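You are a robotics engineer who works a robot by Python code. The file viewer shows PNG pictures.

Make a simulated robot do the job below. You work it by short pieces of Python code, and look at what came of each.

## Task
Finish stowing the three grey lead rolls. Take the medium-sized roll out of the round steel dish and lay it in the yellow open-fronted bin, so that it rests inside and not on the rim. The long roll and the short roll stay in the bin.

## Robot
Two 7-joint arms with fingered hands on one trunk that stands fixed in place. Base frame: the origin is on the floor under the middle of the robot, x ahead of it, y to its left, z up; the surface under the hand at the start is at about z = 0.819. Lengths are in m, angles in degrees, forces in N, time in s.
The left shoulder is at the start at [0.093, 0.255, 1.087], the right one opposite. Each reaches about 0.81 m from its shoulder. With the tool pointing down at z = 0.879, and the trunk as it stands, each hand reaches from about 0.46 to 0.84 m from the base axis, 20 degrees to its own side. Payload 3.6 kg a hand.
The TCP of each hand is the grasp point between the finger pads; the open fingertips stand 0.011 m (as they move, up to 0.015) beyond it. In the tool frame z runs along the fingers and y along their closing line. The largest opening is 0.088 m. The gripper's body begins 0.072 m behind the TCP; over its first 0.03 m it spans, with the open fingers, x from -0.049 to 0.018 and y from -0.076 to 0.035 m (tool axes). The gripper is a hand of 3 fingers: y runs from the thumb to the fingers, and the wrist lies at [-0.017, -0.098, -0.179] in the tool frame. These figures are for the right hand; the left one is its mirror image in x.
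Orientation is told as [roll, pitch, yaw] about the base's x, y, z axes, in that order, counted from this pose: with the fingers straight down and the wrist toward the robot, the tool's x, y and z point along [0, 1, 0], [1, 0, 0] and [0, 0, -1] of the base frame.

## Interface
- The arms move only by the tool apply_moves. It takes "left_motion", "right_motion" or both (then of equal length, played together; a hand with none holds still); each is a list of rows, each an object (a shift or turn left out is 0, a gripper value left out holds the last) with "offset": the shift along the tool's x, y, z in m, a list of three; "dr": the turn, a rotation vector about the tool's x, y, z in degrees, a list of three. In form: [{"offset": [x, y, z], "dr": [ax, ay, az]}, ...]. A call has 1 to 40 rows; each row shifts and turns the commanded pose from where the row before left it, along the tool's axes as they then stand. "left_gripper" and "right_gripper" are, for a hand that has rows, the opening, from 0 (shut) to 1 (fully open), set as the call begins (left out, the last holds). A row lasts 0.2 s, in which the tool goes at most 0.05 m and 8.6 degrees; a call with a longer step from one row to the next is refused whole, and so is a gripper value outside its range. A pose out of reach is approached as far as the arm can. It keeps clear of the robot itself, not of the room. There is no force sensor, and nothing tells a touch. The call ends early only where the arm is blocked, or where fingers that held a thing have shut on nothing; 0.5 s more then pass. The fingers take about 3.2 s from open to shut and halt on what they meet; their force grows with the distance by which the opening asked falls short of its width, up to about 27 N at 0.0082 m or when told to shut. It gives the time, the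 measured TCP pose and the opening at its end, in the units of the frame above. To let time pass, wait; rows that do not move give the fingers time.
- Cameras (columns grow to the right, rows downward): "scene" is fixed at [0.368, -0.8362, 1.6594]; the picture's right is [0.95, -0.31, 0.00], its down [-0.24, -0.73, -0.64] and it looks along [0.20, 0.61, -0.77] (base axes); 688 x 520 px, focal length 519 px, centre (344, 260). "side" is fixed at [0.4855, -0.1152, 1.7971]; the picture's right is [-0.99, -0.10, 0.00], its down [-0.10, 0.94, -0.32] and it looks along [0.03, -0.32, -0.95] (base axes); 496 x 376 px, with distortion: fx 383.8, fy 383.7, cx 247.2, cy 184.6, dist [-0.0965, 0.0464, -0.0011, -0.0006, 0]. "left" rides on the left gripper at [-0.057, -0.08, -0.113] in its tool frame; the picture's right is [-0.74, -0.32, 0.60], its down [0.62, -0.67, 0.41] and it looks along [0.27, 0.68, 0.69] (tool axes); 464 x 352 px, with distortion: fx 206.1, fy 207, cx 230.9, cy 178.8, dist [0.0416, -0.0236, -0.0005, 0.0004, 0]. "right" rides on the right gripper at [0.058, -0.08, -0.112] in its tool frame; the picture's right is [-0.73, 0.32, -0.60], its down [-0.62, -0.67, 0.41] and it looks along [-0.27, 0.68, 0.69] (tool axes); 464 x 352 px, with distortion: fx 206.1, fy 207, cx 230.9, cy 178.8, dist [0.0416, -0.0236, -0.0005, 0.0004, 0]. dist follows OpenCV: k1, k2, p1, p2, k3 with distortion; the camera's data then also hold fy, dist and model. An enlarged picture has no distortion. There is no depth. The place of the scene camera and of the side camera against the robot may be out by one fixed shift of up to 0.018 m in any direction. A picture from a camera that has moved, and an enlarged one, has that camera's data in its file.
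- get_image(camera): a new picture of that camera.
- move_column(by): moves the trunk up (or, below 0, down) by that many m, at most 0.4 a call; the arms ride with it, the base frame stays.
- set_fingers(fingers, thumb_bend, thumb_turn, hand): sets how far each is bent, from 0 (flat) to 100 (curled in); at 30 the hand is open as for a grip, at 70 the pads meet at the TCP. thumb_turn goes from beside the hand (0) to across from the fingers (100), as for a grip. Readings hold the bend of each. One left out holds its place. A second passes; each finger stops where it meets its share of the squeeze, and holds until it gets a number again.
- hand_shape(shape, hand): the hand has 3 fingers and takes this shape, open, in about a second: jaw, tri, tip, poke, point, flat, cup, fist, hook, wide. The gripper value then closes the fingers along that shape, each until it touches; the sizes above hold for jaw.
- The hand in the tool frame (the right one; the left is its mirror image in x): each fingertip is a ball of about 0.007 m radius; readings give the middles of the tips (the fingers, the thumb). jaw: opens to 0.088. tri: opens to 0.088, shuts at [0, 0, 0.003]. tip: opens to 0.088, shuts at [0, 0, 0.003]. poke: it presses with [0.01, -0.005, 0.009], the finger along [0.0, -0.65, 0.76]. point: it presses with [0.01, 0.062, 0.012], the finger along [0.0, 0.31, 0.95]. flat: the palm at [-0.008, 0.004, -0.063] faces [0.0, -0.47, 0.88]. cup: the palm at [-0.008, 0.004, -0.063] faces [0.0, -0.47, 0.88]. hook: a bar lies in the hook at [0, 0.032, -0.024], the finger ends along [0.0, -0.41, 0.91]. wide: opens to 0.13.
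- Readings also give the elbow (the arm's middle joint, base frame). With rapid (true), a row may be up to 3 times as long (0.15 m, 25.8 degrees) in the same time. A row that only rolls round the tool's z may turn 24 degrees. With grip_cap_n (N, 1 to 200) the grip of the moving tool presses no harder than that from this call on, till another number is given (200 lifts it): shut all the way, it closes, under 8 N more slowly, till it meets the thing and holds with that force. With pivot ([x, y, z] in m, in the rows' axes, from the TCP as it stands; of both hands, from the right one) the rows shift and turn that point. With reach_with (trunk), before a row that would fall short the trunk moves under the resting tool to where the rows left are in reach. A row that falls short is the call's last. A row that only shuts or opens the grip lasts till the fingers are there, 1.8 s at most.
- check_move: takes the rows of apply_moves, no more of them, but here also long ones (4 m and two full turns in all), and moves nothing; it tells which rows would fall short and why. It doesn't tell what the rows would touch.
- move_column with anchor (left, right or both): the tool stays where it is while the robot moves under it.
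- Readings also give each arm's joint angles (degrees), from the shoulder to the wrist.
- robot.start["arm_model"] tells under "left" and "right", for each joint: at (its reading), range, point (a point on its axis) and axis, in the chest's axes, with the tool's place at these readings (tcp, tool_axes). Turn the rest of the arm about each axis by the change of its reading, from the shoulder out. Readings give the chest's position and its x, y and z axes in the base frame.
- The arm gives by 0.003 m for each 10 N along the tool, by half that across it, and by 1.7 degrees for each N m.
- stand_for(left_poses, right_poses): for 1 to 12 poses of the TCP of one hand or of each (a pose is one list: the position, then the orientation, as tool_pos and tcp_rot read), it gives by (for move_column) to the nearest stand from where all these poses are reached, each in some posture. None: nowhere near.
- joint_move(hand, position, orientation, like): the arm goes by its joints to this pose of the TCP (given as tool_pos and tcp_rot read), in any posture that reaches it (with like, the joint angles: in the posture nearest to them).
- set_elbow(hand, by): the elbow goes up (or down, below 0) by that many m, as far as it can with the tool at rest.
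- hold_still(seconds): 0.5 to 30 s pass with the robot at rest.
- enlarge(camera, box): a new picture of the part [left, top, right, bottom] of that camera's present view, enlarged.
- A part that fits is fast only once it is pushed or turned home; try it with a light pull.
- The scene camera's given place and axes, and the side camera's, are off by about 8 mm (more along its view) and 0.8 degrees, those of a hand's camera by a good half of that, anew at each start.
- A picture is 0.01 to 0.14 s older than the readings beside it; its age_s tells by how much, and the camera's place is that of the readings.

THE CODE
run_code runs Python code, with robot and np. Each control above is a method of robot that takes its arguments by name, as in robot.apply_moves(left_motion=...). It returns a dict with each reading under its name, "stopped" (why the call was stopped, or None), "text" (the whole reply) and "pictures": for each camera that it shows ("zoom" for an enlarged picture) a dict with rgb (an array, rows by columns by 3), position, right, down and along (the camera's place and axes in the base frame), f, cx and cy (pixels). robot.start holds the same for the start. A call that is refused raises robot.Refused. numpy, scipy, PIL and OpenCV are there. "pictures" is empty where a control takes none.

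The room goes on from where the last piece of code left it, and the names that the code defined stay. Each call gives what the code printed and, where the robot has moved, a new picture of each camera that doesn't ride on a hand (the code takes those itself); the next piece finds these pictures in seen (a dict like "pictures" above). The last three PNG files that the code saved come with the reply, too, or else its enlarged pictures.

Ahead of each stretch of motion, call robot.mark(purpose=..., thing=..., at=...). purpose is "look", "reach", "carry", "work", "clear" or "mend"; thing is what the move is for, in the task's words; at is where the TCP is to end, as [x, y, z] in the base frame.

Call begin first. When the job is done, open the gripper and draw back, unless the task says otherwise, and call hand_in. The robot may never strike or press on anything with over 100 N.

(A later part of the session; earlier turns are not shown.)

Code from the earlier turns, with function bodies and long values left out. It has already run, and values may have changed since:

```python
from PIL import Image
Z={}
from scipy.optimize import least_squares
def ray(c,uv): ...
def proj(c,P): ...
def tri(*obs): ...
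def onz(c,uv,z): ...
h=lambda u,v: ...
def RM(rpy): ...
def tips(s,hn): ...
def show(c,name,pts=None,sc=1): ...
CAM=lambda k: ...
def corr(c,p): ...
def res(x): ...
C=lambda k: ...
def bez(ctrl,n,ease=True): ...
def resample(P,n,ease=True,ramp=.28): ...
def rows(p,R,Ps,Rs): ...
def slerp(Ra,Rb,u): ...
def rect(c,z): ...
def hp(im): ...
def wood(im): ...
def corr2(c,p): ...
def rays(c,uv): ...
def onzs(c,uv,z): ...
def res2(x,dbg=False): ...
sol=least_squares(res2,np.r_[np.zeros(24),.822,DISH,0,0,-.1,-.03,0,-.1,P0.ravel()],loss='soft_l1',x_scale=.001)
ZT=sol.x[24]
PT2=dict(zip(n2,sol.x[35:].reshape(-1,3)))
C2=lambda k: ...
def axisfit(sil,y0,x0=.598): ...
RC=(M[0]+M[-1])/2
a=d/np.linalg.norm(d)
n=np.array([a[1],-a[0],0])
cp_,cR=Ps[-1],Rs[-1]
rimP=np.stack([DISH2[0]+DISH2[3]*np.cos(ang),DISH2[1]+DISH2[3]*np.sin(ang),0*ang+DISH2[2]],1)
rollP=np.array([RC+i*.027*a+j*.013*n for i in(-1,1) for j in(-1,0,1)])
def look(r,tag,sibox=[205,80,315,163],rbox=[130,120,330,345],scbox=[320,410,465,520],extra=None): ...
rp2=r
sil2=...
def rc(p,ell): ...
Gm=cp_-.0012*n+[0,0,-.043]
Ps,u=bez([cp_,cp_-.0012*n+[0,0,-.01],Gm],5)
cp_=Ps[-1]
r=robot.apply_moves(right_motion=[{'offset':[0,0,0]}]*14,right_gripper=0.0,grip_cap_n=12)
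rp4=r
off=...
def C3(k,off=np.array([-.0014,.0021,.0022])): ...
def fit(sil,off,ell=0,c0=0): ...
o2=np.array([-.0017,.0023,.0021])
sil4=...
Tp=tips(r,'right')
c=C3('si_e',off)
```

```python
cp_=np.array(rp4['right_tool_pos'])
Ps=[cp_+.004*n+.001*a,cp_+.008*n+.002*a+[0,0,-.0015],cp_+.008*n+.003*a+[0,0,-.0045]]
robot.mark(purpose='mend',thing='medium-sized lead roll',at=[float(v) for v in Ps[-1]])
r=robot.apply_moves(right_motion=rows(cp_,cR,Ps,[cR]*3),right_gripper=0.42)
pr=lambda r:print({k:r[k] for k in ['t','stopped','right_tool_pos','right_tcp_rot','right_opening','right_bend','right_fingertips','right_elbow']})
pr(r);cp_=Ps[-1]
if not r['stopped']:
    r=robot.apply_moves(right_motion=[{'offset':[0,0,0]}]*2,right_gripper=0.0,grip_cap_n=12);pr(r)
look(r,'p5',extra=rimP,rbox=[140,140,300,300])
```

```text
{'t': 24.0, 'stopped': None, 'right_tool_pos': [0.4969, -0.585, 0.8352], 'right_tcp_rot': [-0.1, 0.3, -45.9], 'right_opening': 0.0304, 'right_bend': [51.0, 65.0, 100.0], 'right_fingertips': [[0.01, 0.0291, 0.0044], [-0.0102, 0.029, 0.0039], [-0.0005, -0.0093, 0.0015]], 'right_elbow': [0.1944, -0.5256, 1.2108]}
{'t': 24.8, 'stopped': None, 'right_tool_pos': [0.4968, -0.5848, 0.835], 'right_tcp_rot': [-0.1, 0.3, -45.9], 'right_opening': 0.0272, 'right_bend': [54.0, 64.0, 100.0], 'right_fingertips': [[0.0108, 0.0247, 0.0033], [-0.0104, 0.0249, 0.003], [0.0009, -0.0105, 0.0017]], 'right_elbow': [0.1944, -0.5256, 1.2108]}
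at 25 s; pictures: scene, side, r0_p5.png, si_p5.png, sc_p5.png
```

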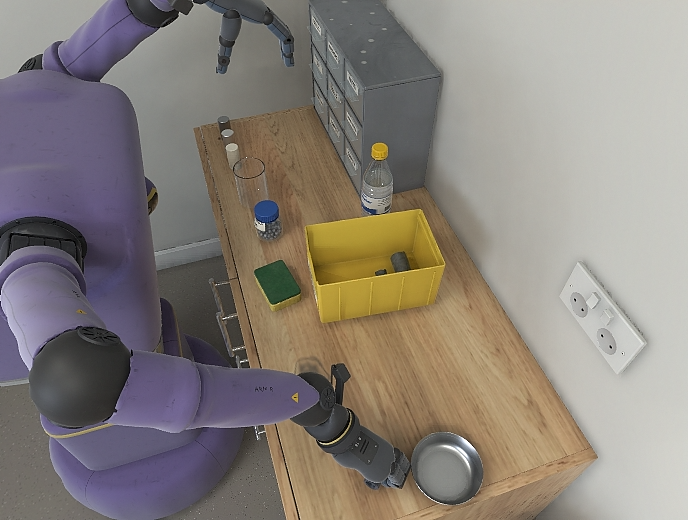

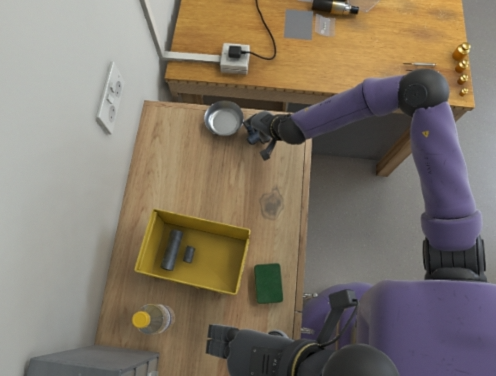

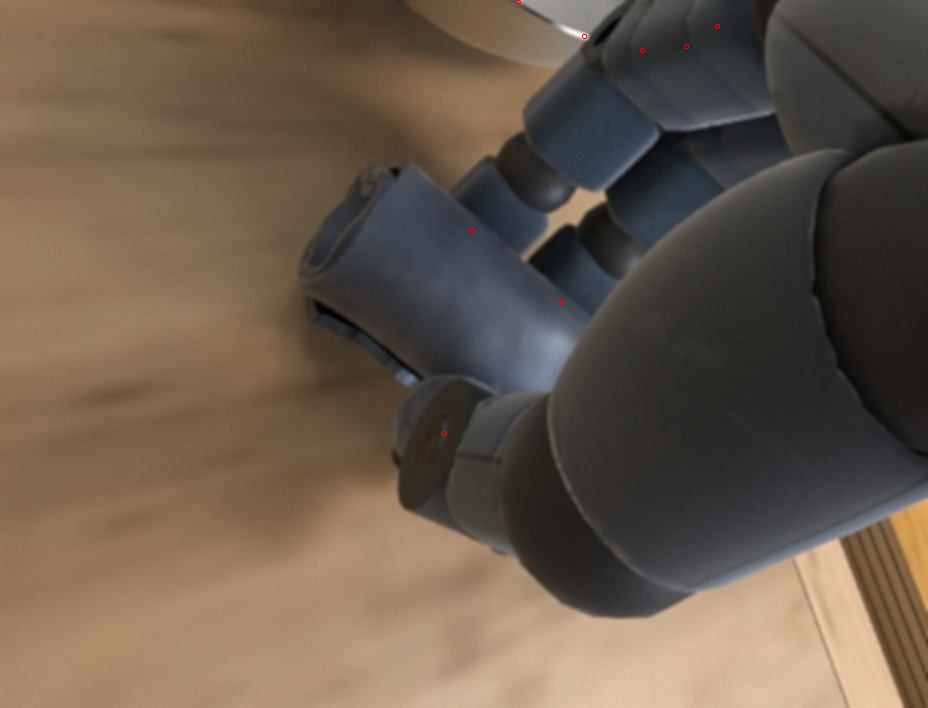

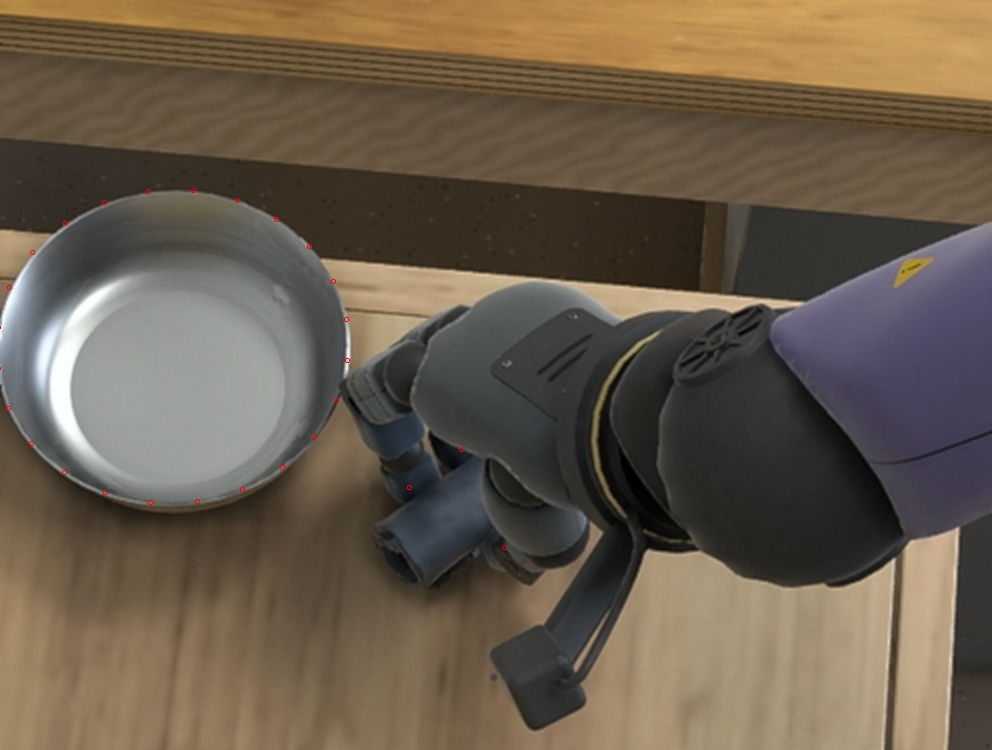

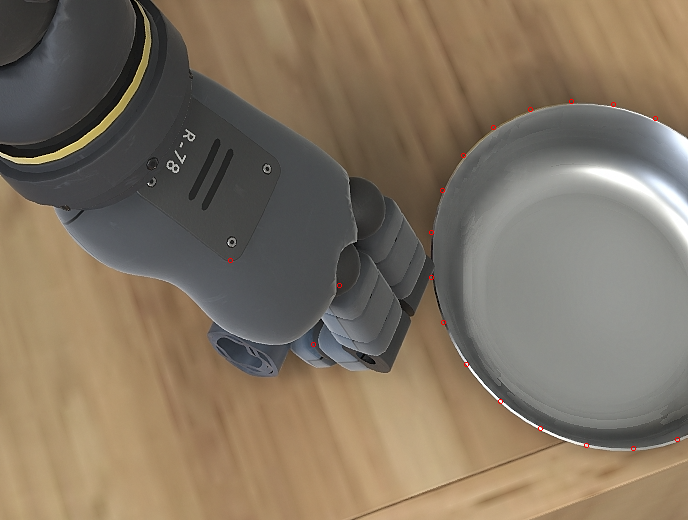

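```python
rp5=r
off=np.mean([tri((C2('sc_p5'),u1),(C2('si_p5'),u2))[0]-(np.array(r['right_tool_pos'])+RM(r['right_tcp_rot'])@sc) for u1,u2,sc in (((267,168),h(506,363),sol.x[29:32]),((231,242),h(573,315),sol.x[32:35]))],0);print(off)
sil5=[('r0_p5',h(*u)) for u in [(413,164),(455,198),(522,259),(585,310),(310,296),(355,322),(418,374)]]+[('si_p5',h(*u)) for u in [(385,518),(425,492),(475,458),(432,584),(478,546)]]+[('sc_p5',(284,362)),('sc_p5',(209,332))]
f5=fit(sil5,off,0,-.018);print('grip',fit(sil5,off,1,-.018),f5)
Tp=tips(r,'right');print((Tp-RC)@n,Tp[:,2])
dz=(Tp[:2,2].mean()+Tp[2,2])/2-f5[0][1];print('tips above axis',dz)
if abs(dz)<.004:
    cp_=np.array(r['right_tool_pos'])
    Ps,u=bez([cp_,cp_+[0,0,.018]-.004*n],3)
    robot.mark(purpose='carry',thing='medium-sized lead roll',at=[.574,-.232,.841])
    r=robot.apply_moves(right_motion=rows(cp_,cR,Ps,[cR]*3));pr(r);cp_=Ps[-1]
    look(r,'p6',extra=rimP,rbox=[140,140,300,300])
```

```text
[-0.0009  0.0008  0.0017]
grip (array([-0.0144,  0.8366,  0.0118,  0.0121,  0.0121]), np.float64(0.0013303953712729914)) (array([-0.0144,  0.8367,  0.0119,  0.0121,  0.012 ]), np.float64(0.0013359625532000183))
[ 0.0034  0.0036 -0.0318] [0.8316 0.8319 0.8334]
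tips above axis -0.0041248750617506325
at 25 s; pictures: none, as the robot has not moved
```

```python
cp_=np.array(r['right_tool_pos'])
Ps,u=bez([cp_,cp_+[0,0,.016]-.004*n],3)
robot.mark(purpose='carry',thing='medium-sized lead roll',at=[.574,-.232,.841])
r=robot.apply_moves(right_motion=rows(cp_,cR,Ps,[cR]*3));pr(r);cp_=Ps[-1]
look(r,'p6',extra=rimP,rbox=[140,140,300,300])
r=robot.hold_still(seconds=1.0);pr(r)
look(r,'p7',extra=rimP,rbox=[140,140,300,300])
Image.fromarray(np.hstack([np.clip((Z['r0_'+t]['rgb'][40:300,120:340]/255.)**.6*290,0,255).astype(np.uint8) for t in('p5','p6','p7')])).resize((1320,520),Image.LANCZOS).save('cmp.png')
```

```text
{'t': 25.9, 'stopped': None, 'right_tool_pos': [0.4937, -0.5823, 0.8509], 'right_tcp_rot': [-0.1, 0.3, -45.9], 'right_opening': 0.0266, 'right_bend': [54.0, 64.0, 100.0], 'right_fingertips': [[0.0108, 0.0247, 0.0033], [-0.0104, 0.0249, 0.003], [0.0002, -0.0114, 0.0006]], 'right_elbow': [0.1897, -0.5173, 1.2199]}
{'t': 26.9, 'stopped': None, 'right_tool_pos': [0.4938, -0.5824, 0.8508], 'right_tcp_rot': [-0.1, 0.3, -45.9], 'right_opening': 0.0266, 'right_bend': [54.0, 64.0, 100.0], 'right_fingertips': [[0.0108, 0.0247, 0.0033], [-0.0104, 0.0249, 0.003], [0.0002, -0.0114, 0.0006]], 'right_elbow': [0.1897, -0.5173, 1.2199]}
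at 27 s; pictures: scene, side, si_p7.png, sc_p7.png, cmp.png
```

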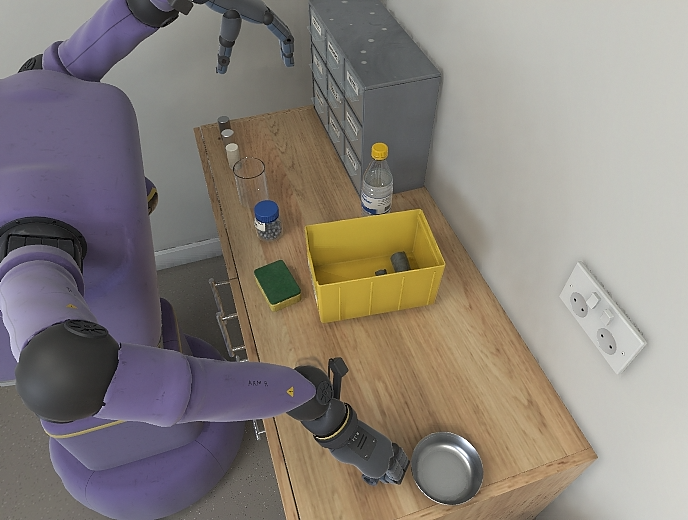

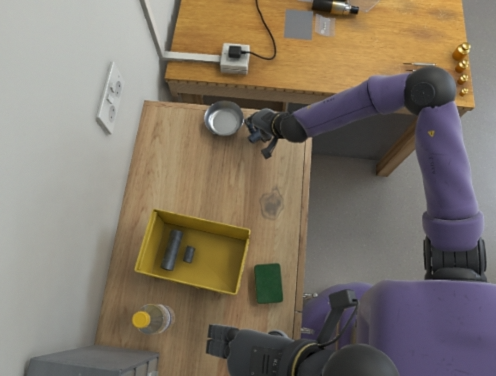

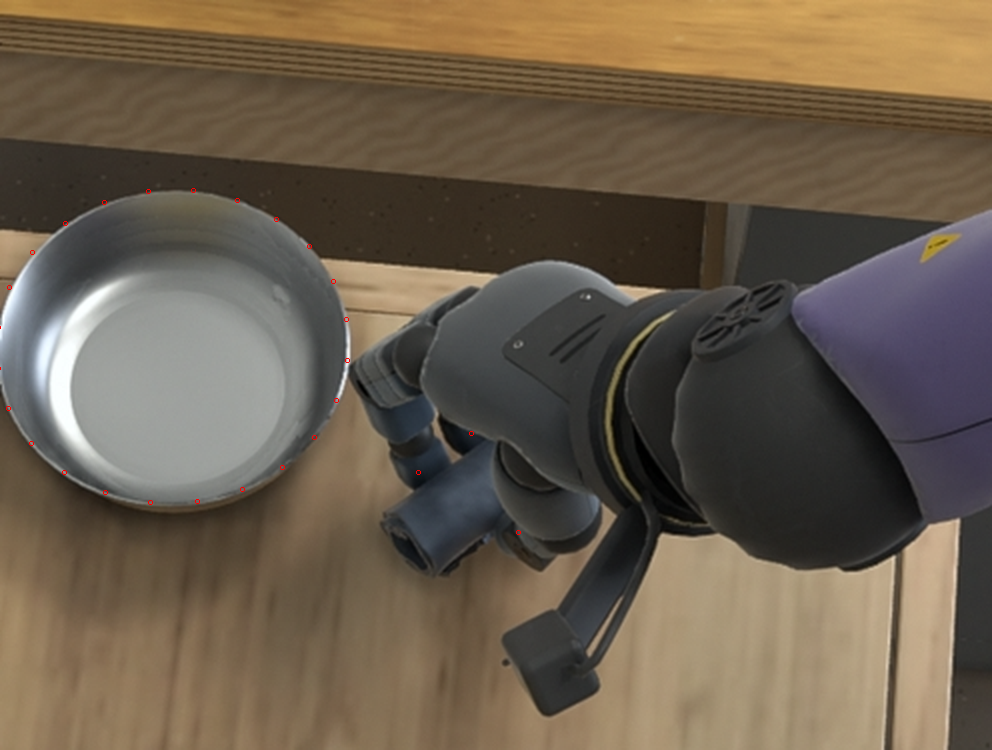

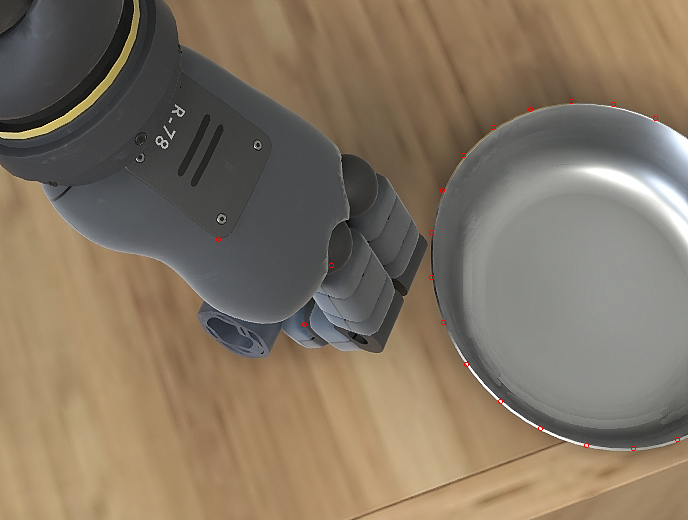

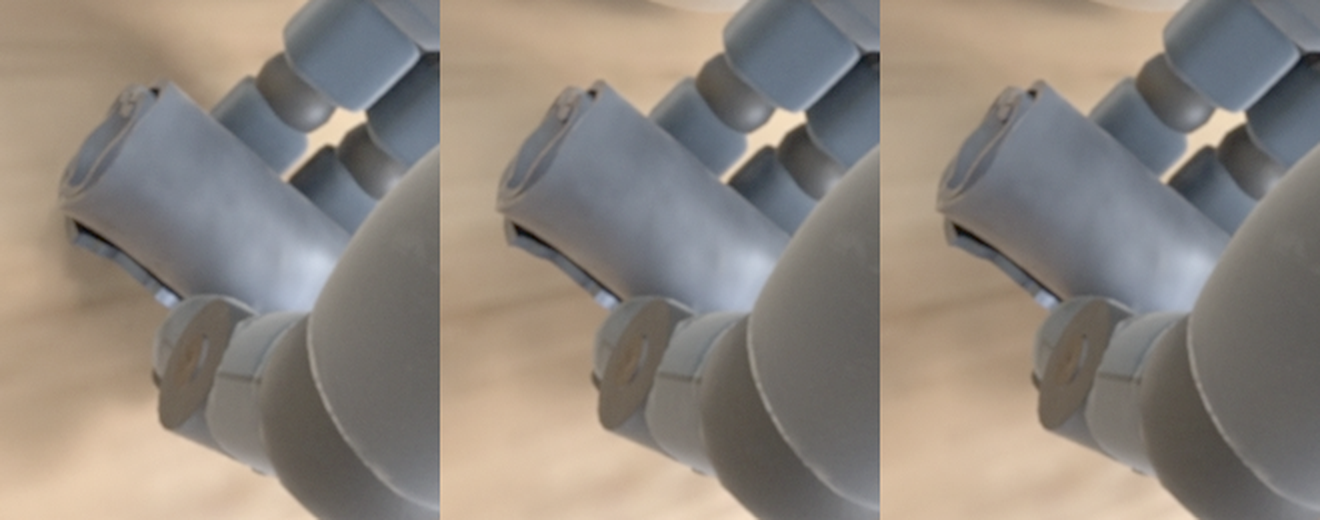

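```python
cp_=np.array(r['right_tool_pos']);cR=RM(r['right_tcp_rot'])
OV=np.array([.573,-.2315,.955]);PL=np.array([.573,-.2315,.841]);RP=RM([0,3,3])
Ps,u=bez([cp_,cp_+[-.005,.03,.04],[.51,-.45,.98],[.565,-.33,1.02],OV+[0,0,.075],OV],22)
Rs=slerp(cR,RP,(u-.03)/.75)
r5=rows(cp_,cR,Ps,Rs);print(Ps,max(np.linalg.norm(x['offset']) for x in r5),max(np.linalg.norm(x['dr']) for x in r5))
clear=Ps[(Ps[:,1]>-.35)&(Ps[:,1]<-.262),2].min();print('min z over wall',clear)
ck=robot.check_move(right_motion=rows(cp_,cR,list(Ps)+[PL],list(Rs)+[RP]))['text'];print(ck)
if ck.startswith('every row') and clear>.978:
    robot.mark(purpose='carry',thing='medium-sized lead roll',at=[float(v) for v in PL])
    r=robot.apply_moves(right_motion=r5);pr(r)
    cp_,cR=Ps[-1],Rs[-1]
    binP=np.array([PT2[k] for k in ['NL','FL','FR','NR','short','long']])
    look(r,'p8',[125,180,305,316],[60,100,310,350],[260,150,480,330],extra=binP)
```

```text
[[ 0.4935 -0.5798  0.8541]
 [ 0.4932 -0.5744  0.8605]
 [ 0.4935 -0.5658  0.8697]
 [ 0.4948 -0.5538  0.8813]
 [ 0.4972 -0.5382  0.895 ]
 [ 0.5011 -0.5189  0.9103]
 [ 0.5059 -0.4983  0.925 ]
 [ 0.5113 -0.4771  0.9388]
 [ 0.5172 -0.4554  0.9515]
 [ 0.5234 -0.4332  0.9631]
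 [ 0.5298 -0.4106  0.9737]
 [ 0.5364 -0.3875  0.9831]
 [ 0.543  -0.3639  0.9912]
 [ 0.5496 -0.3398  0.9977]
 [ 0.556  -0.3153  1.002 ]
 [ 0.5621 -0.2902  1.0034]
 [ 0.5673 -0.2662  1.0002]
 [ 0.5708 -0.2477  0.9915]
 [ 0.5724 -0.237   0.979 ]
 [ 0.5729 -0.2327  0.9673]
 [ 0.573  -0.2316  0.9591]
 [ 0.573  -0.2315  0.955 ]] 0.02579870232010722 3.889484971117869
min z over wall 0.9976699793284256
every row is in reach
right fingertips at the last pose, as now bent (base frame): [[0.596, -0.221, 0.837], [0.598, -0.241, 0.837], [0.561, -0.233, 0.841]]
{'t': 31.8, 'stopped': None, 'right_tool_pos': [0.5708, -0.2304, 0.9552], 'right_tcp_rot': [0.0, 2.6, 3.0], 'right_opening': 0.0252, 'right_bend': [54.0, 64.0, 100.0], 'right_fingertips': [[0.0108, 0.0247, 0.0033], [-0.0104, 0.0249, 0.003], [0.0002, -0.0114, 0.0006]], 'right_elbow': [0.2909, -0.4526, 1.2328]}
at 32 s; pictures: scene, side, r0_p8.png, si_p8.png, sc_p8.png
```

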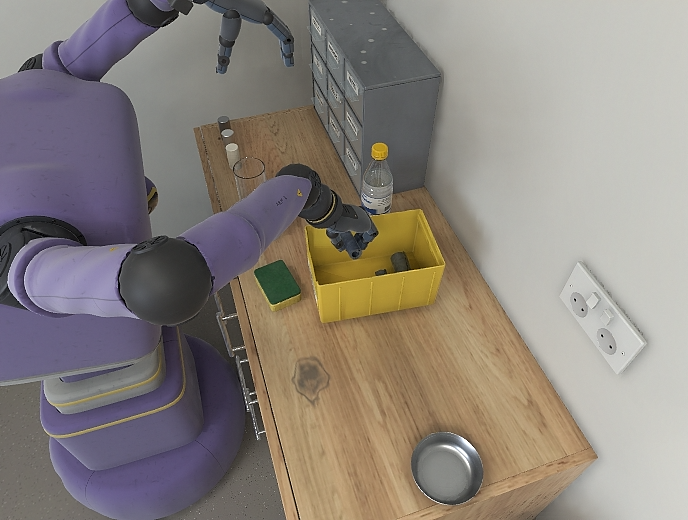

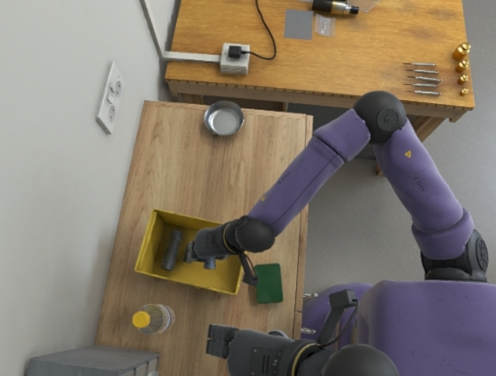

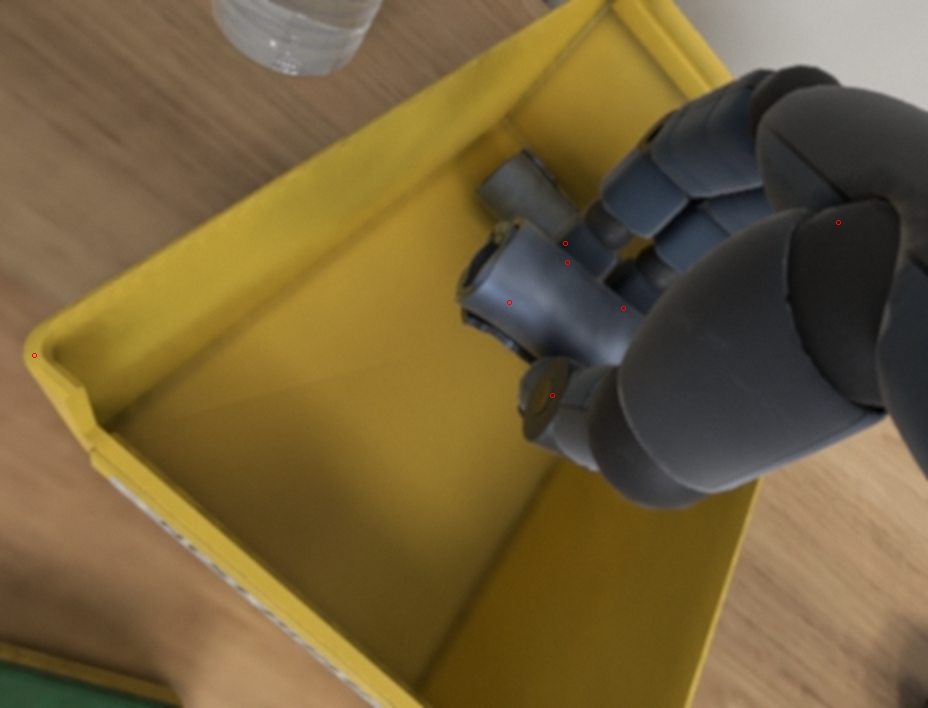

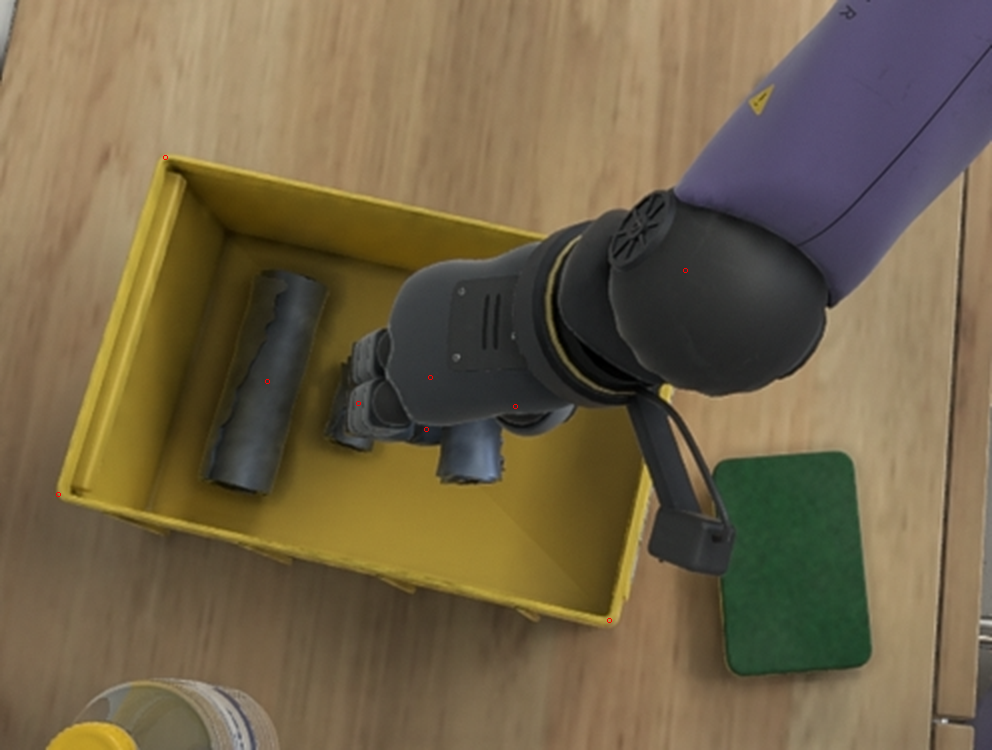

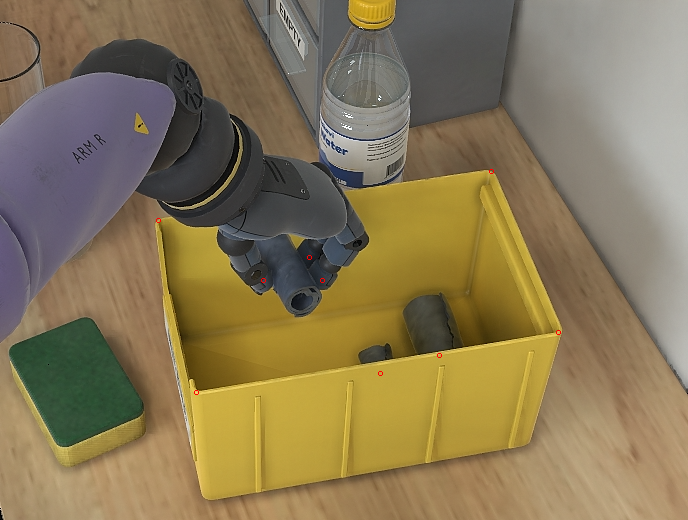

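```python
rp8=r
print('floor corner',tri((C2('sc_bin'),(490,221)),(C2('si_p8'),h(150,517)),(C2('r0_p8'),h(503,122))))
print('floor corner 2',tri((C2('sc_bin'),(490,221)),(C2('si_p8'),h(150,517))))
print('offset',[tri((C2('sc_p8'),u1),(C2('si_p8'),u2))[0]-(np.array(r['right_tool_pos'])+RM(r['right_tcp_rot'])@sc) for u1,u2,sc in (((303,191),h(462,291),sol.x[32:35]),)])
print('bin foot on bench',onzs(C2('sc_bin'),[(150,493),(350,461),(565,422)],ZT), 'rim',PT2['NR'],PT2['FR'])
print('short',tri((C2('si_bin'),(217,198)),(C2('r0_a'),h(156,137)),(C2('l0_bin'),h(524,270))), np.linalg.norm(np.diff(onzs(C2('si_bin'),[(204,196),(230,201)],.838),axis=0)))
print('long w',np.linalg.norm(np.diff(onzs(C2('si_bin'),[(146,182),(183,191)],.845),axis=0)))
```

```text
floor corner (array([ 0.7335, -0.182 ,  0.8251]), [0.0014, 0.002, 0.0018])
floor corner 2 (array([ 0.7337, -0.1813,  0.822 ]), [0.0011, 0.0011])
offset [array([-0.0008, -0.    ,  0.0003])]
bin foot on bench [[ 0.5026 -0.2948  0.8232]
 [ 0.6042 -0.3082  0.8232]
 [ 0.7174 -0.3202  0.8232]] rim [ 0.4958 -0.2961  0.946 ] [ 0.7231 -0.322   0.9453]
short (array([ 0.6419, -0.2406,  0.8377]), [0.0002, 0.0001, 0.0002]) 0.022010858520297664
long w 0.0316875574884314
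at 32 s; pictures: none, as the robot has not moved
```

```python
cp_=np.array(rp8['right_tool_pos']);cR=RM(rp8['right_tcp_rot'])
PL=np.array([.572,-.231,.8388])
Ps,u=bez([cp_,PL],9)
robot.mark(purpose='carry',thing='medium-sized lead roll',at=[float(v) for v in PL])
r=robot.apply_moves(right_motion=rows(cp_,cR,Ps,[cR]*9));pr(r);cp_=Ps[-1]
look(r,'p9',[150,190,290,305],[140,140,300,300],[270,180,460,330],extra=binP)
```

```text
{'t': 34.1, 'stopped': None, 'right_tool_pos': [0.5711, -0.2318, 0.8399], 'right_tcp_rot': [0.0, 2.6, 3.0], 'right_opening': 0.0254, 'right_bend': [55.0, 63.0, 100.0], 'right_fingertips': [[0.0101, 0.0237, 0.0031], [-0.0109, 0.0239, 0.0031], [0.0018, -0.0113, 0.0026]], 'right_elbow': [0.3286, -0.4411, 1.1802]}
at 34 s; pictures: scene, side, r0_p9.png, si_p9.png, sc_p9.png
```

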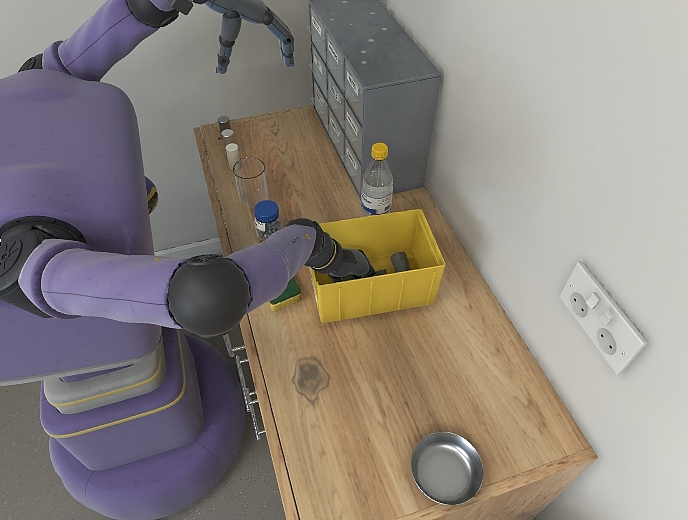

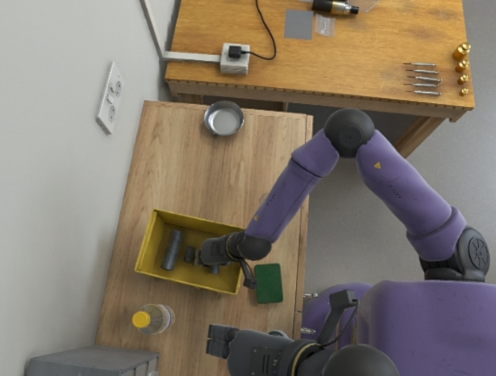

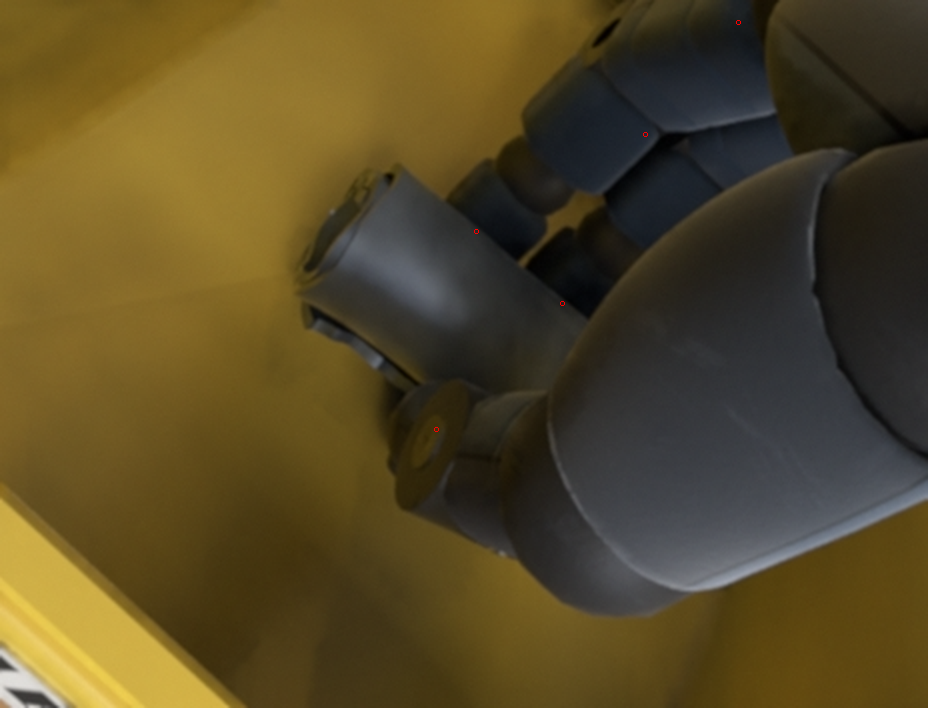

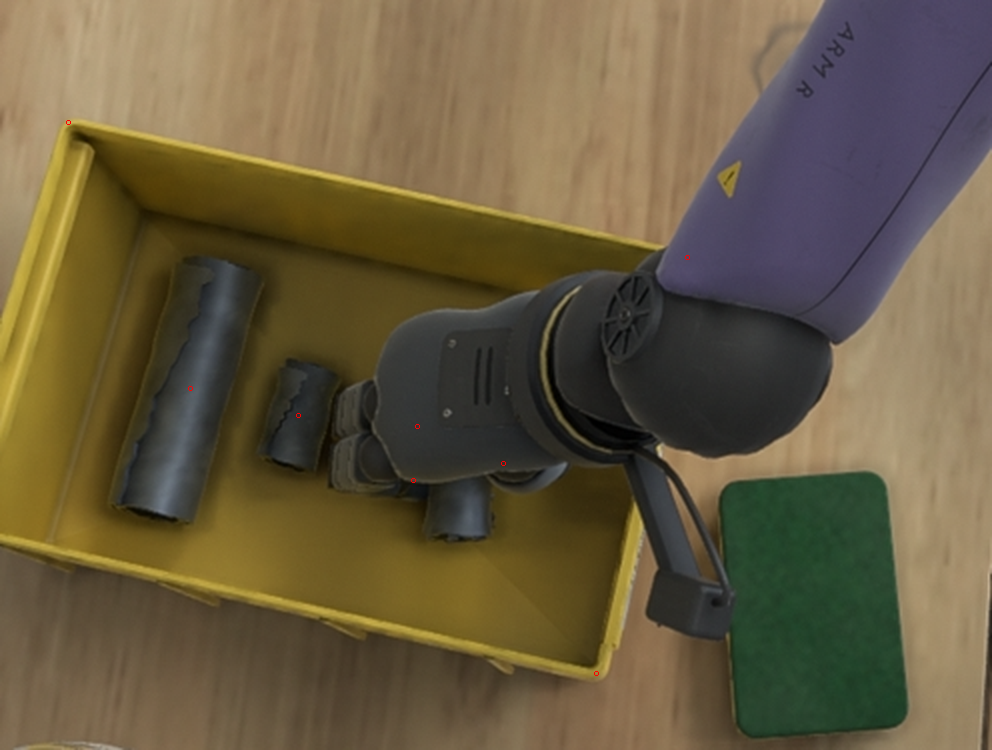

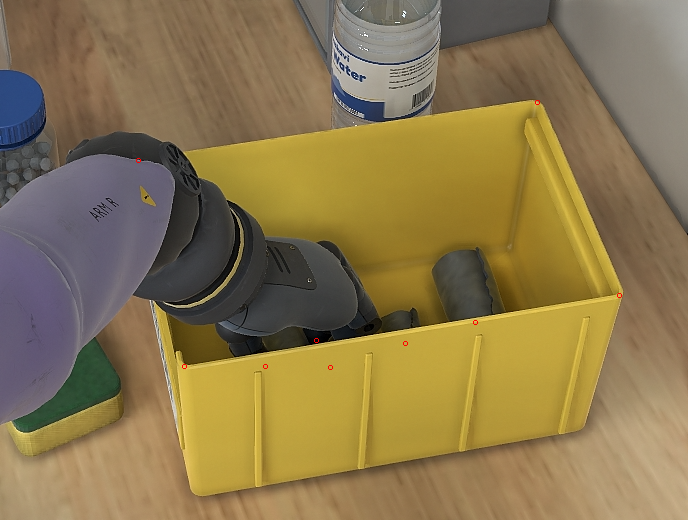

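```python
END=np.array([.52,-.265,1.05])
robot.mark(purpose='clear',thing='medium-sized lead roll',at=[float(v) for v in END])
r=robot.apply_moves(right_motion=[{'offset':[0,0,0]}],right_gripper=0.6);pr(r)
ft=np.array(r['right_fingertips'])
cp_=np.array(r['right_tool_pos']);cR=RM(r['right_tcp_rot'])
Ps,u=bez([cp_,cp_+[0,0,.08],cp_+[0,0,.14],cp_+[0,0,.19],END],11)
r6=rows(cp_,cR,Ps,[cR]*11);print(Ps)
if ft[:2,1].min()>.029 and ft[2,1]<-.02 and robot.check_move(right_motion=r6)['text'].startswith('every row'):
    r=robot.apply_moves(right_motion=r6);pr(r)
look(r,'p10',[120,190,280,310],[40,100,330,350],[270,180,460,330],extra=binP)
```

```text
{'t': 36.1, 'stopped': None, 'right_tool_pos': [0.5717, -0.2327, 0.8399], 'right_tcp_rot': [0.0, 2.6, 3.0], 'right_opening': 0.0519, 'right_bend': [46.0, 47.0, 99.0], 'right_fingertips': [[0.0095, 0.0347, 0.0029], [-0.0094, 0.0347, 0.0024], [0.001, -0.0336, 0.0017]], 'right_elbow': [0.3286, -0.4411, 1.1802]}
[[ 0.5717 -0.2327  0.8467]
 [ 0.5717 -0.2327  0.8627]
 [ 0.5717 -0.2327  0.8876]
 [ 0.5715 -0.2328  0.9157]
 [ 0.5707 -0.2333  0.9437]
 [ 0.5686 -0.2346  0.9717]
 [ 0.5636 -0.2378  0.999 ]
 [ 0.5529 -0.2445  1.0239]
 [ 0.5374 -0.2542  1.0406]
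 [ 0.5254 -0.2616  1.0477]
 [ 0.52   -0.265   1.05  ]]
{'t': 38.7, 'stopped': None, 'right_tool_pos': [0.5227, -0.2652, 1.0489], 'right_tcp_rot': [0.1, 2.5, 3.0], 'right_opening': 0.0519, 'right_bend': [46.0, 47.0, 99.0], 'right_fingertips': [[0.0095, 0.0347, 0.0029], [-0.0094, 0.0347, 0.0024], [0.001, -0.0336, 0.0017]], 'right_elbow': [0.2226, -0.4876, 1.2525]}
at 39 s; pictures: scene, side, r0_p10.png, si_p10.png, sc_p10.png
```

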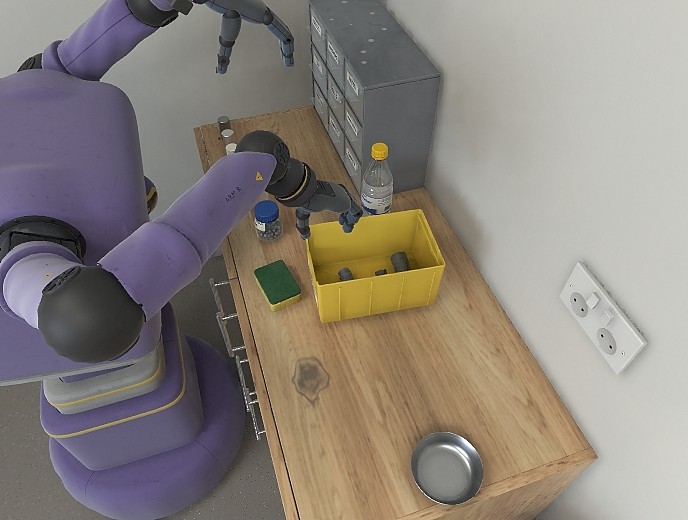

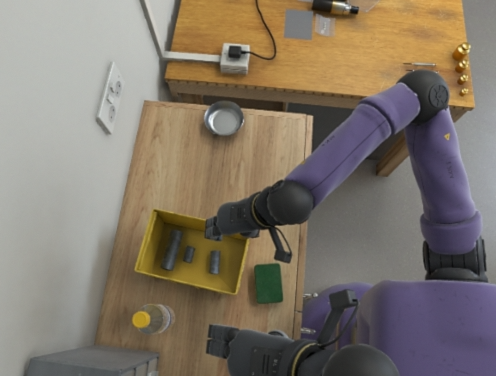

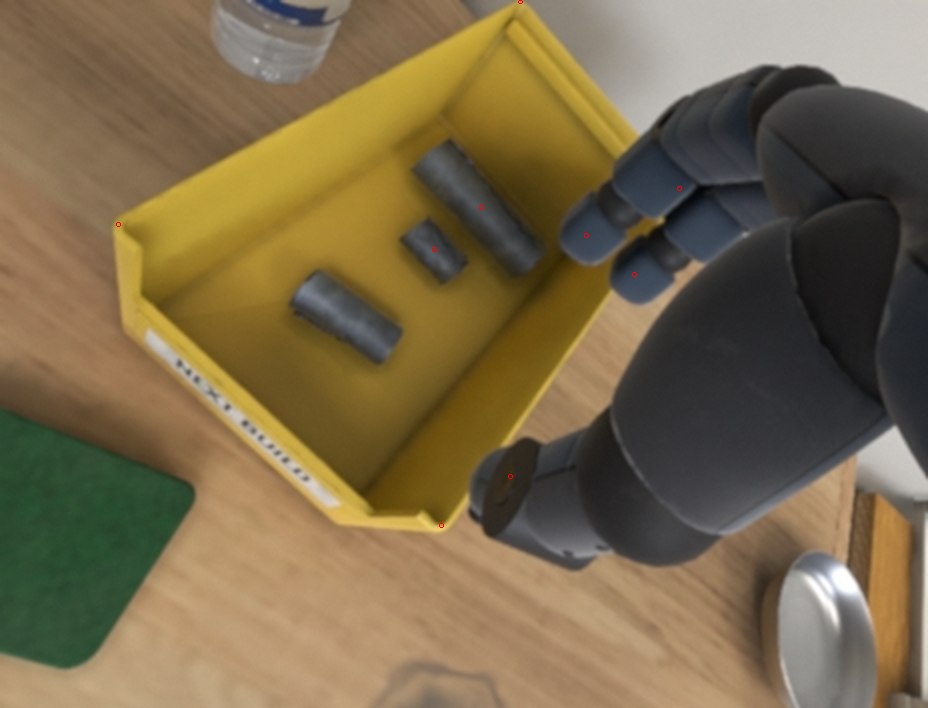

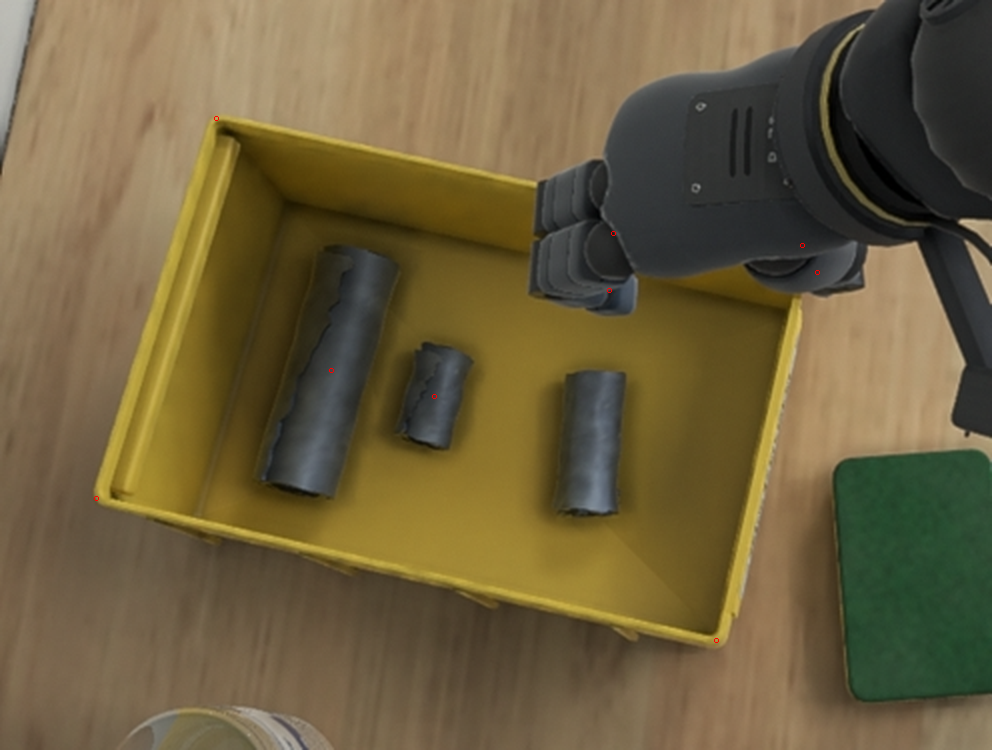

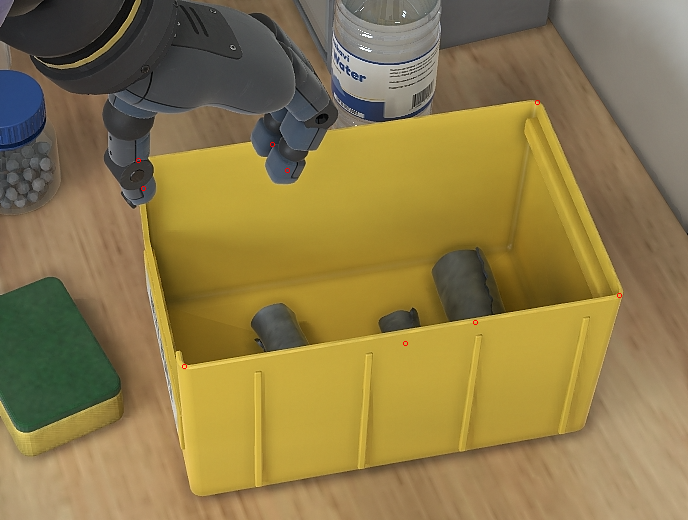

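Request:
hand_in()

```text
Handed in.
```

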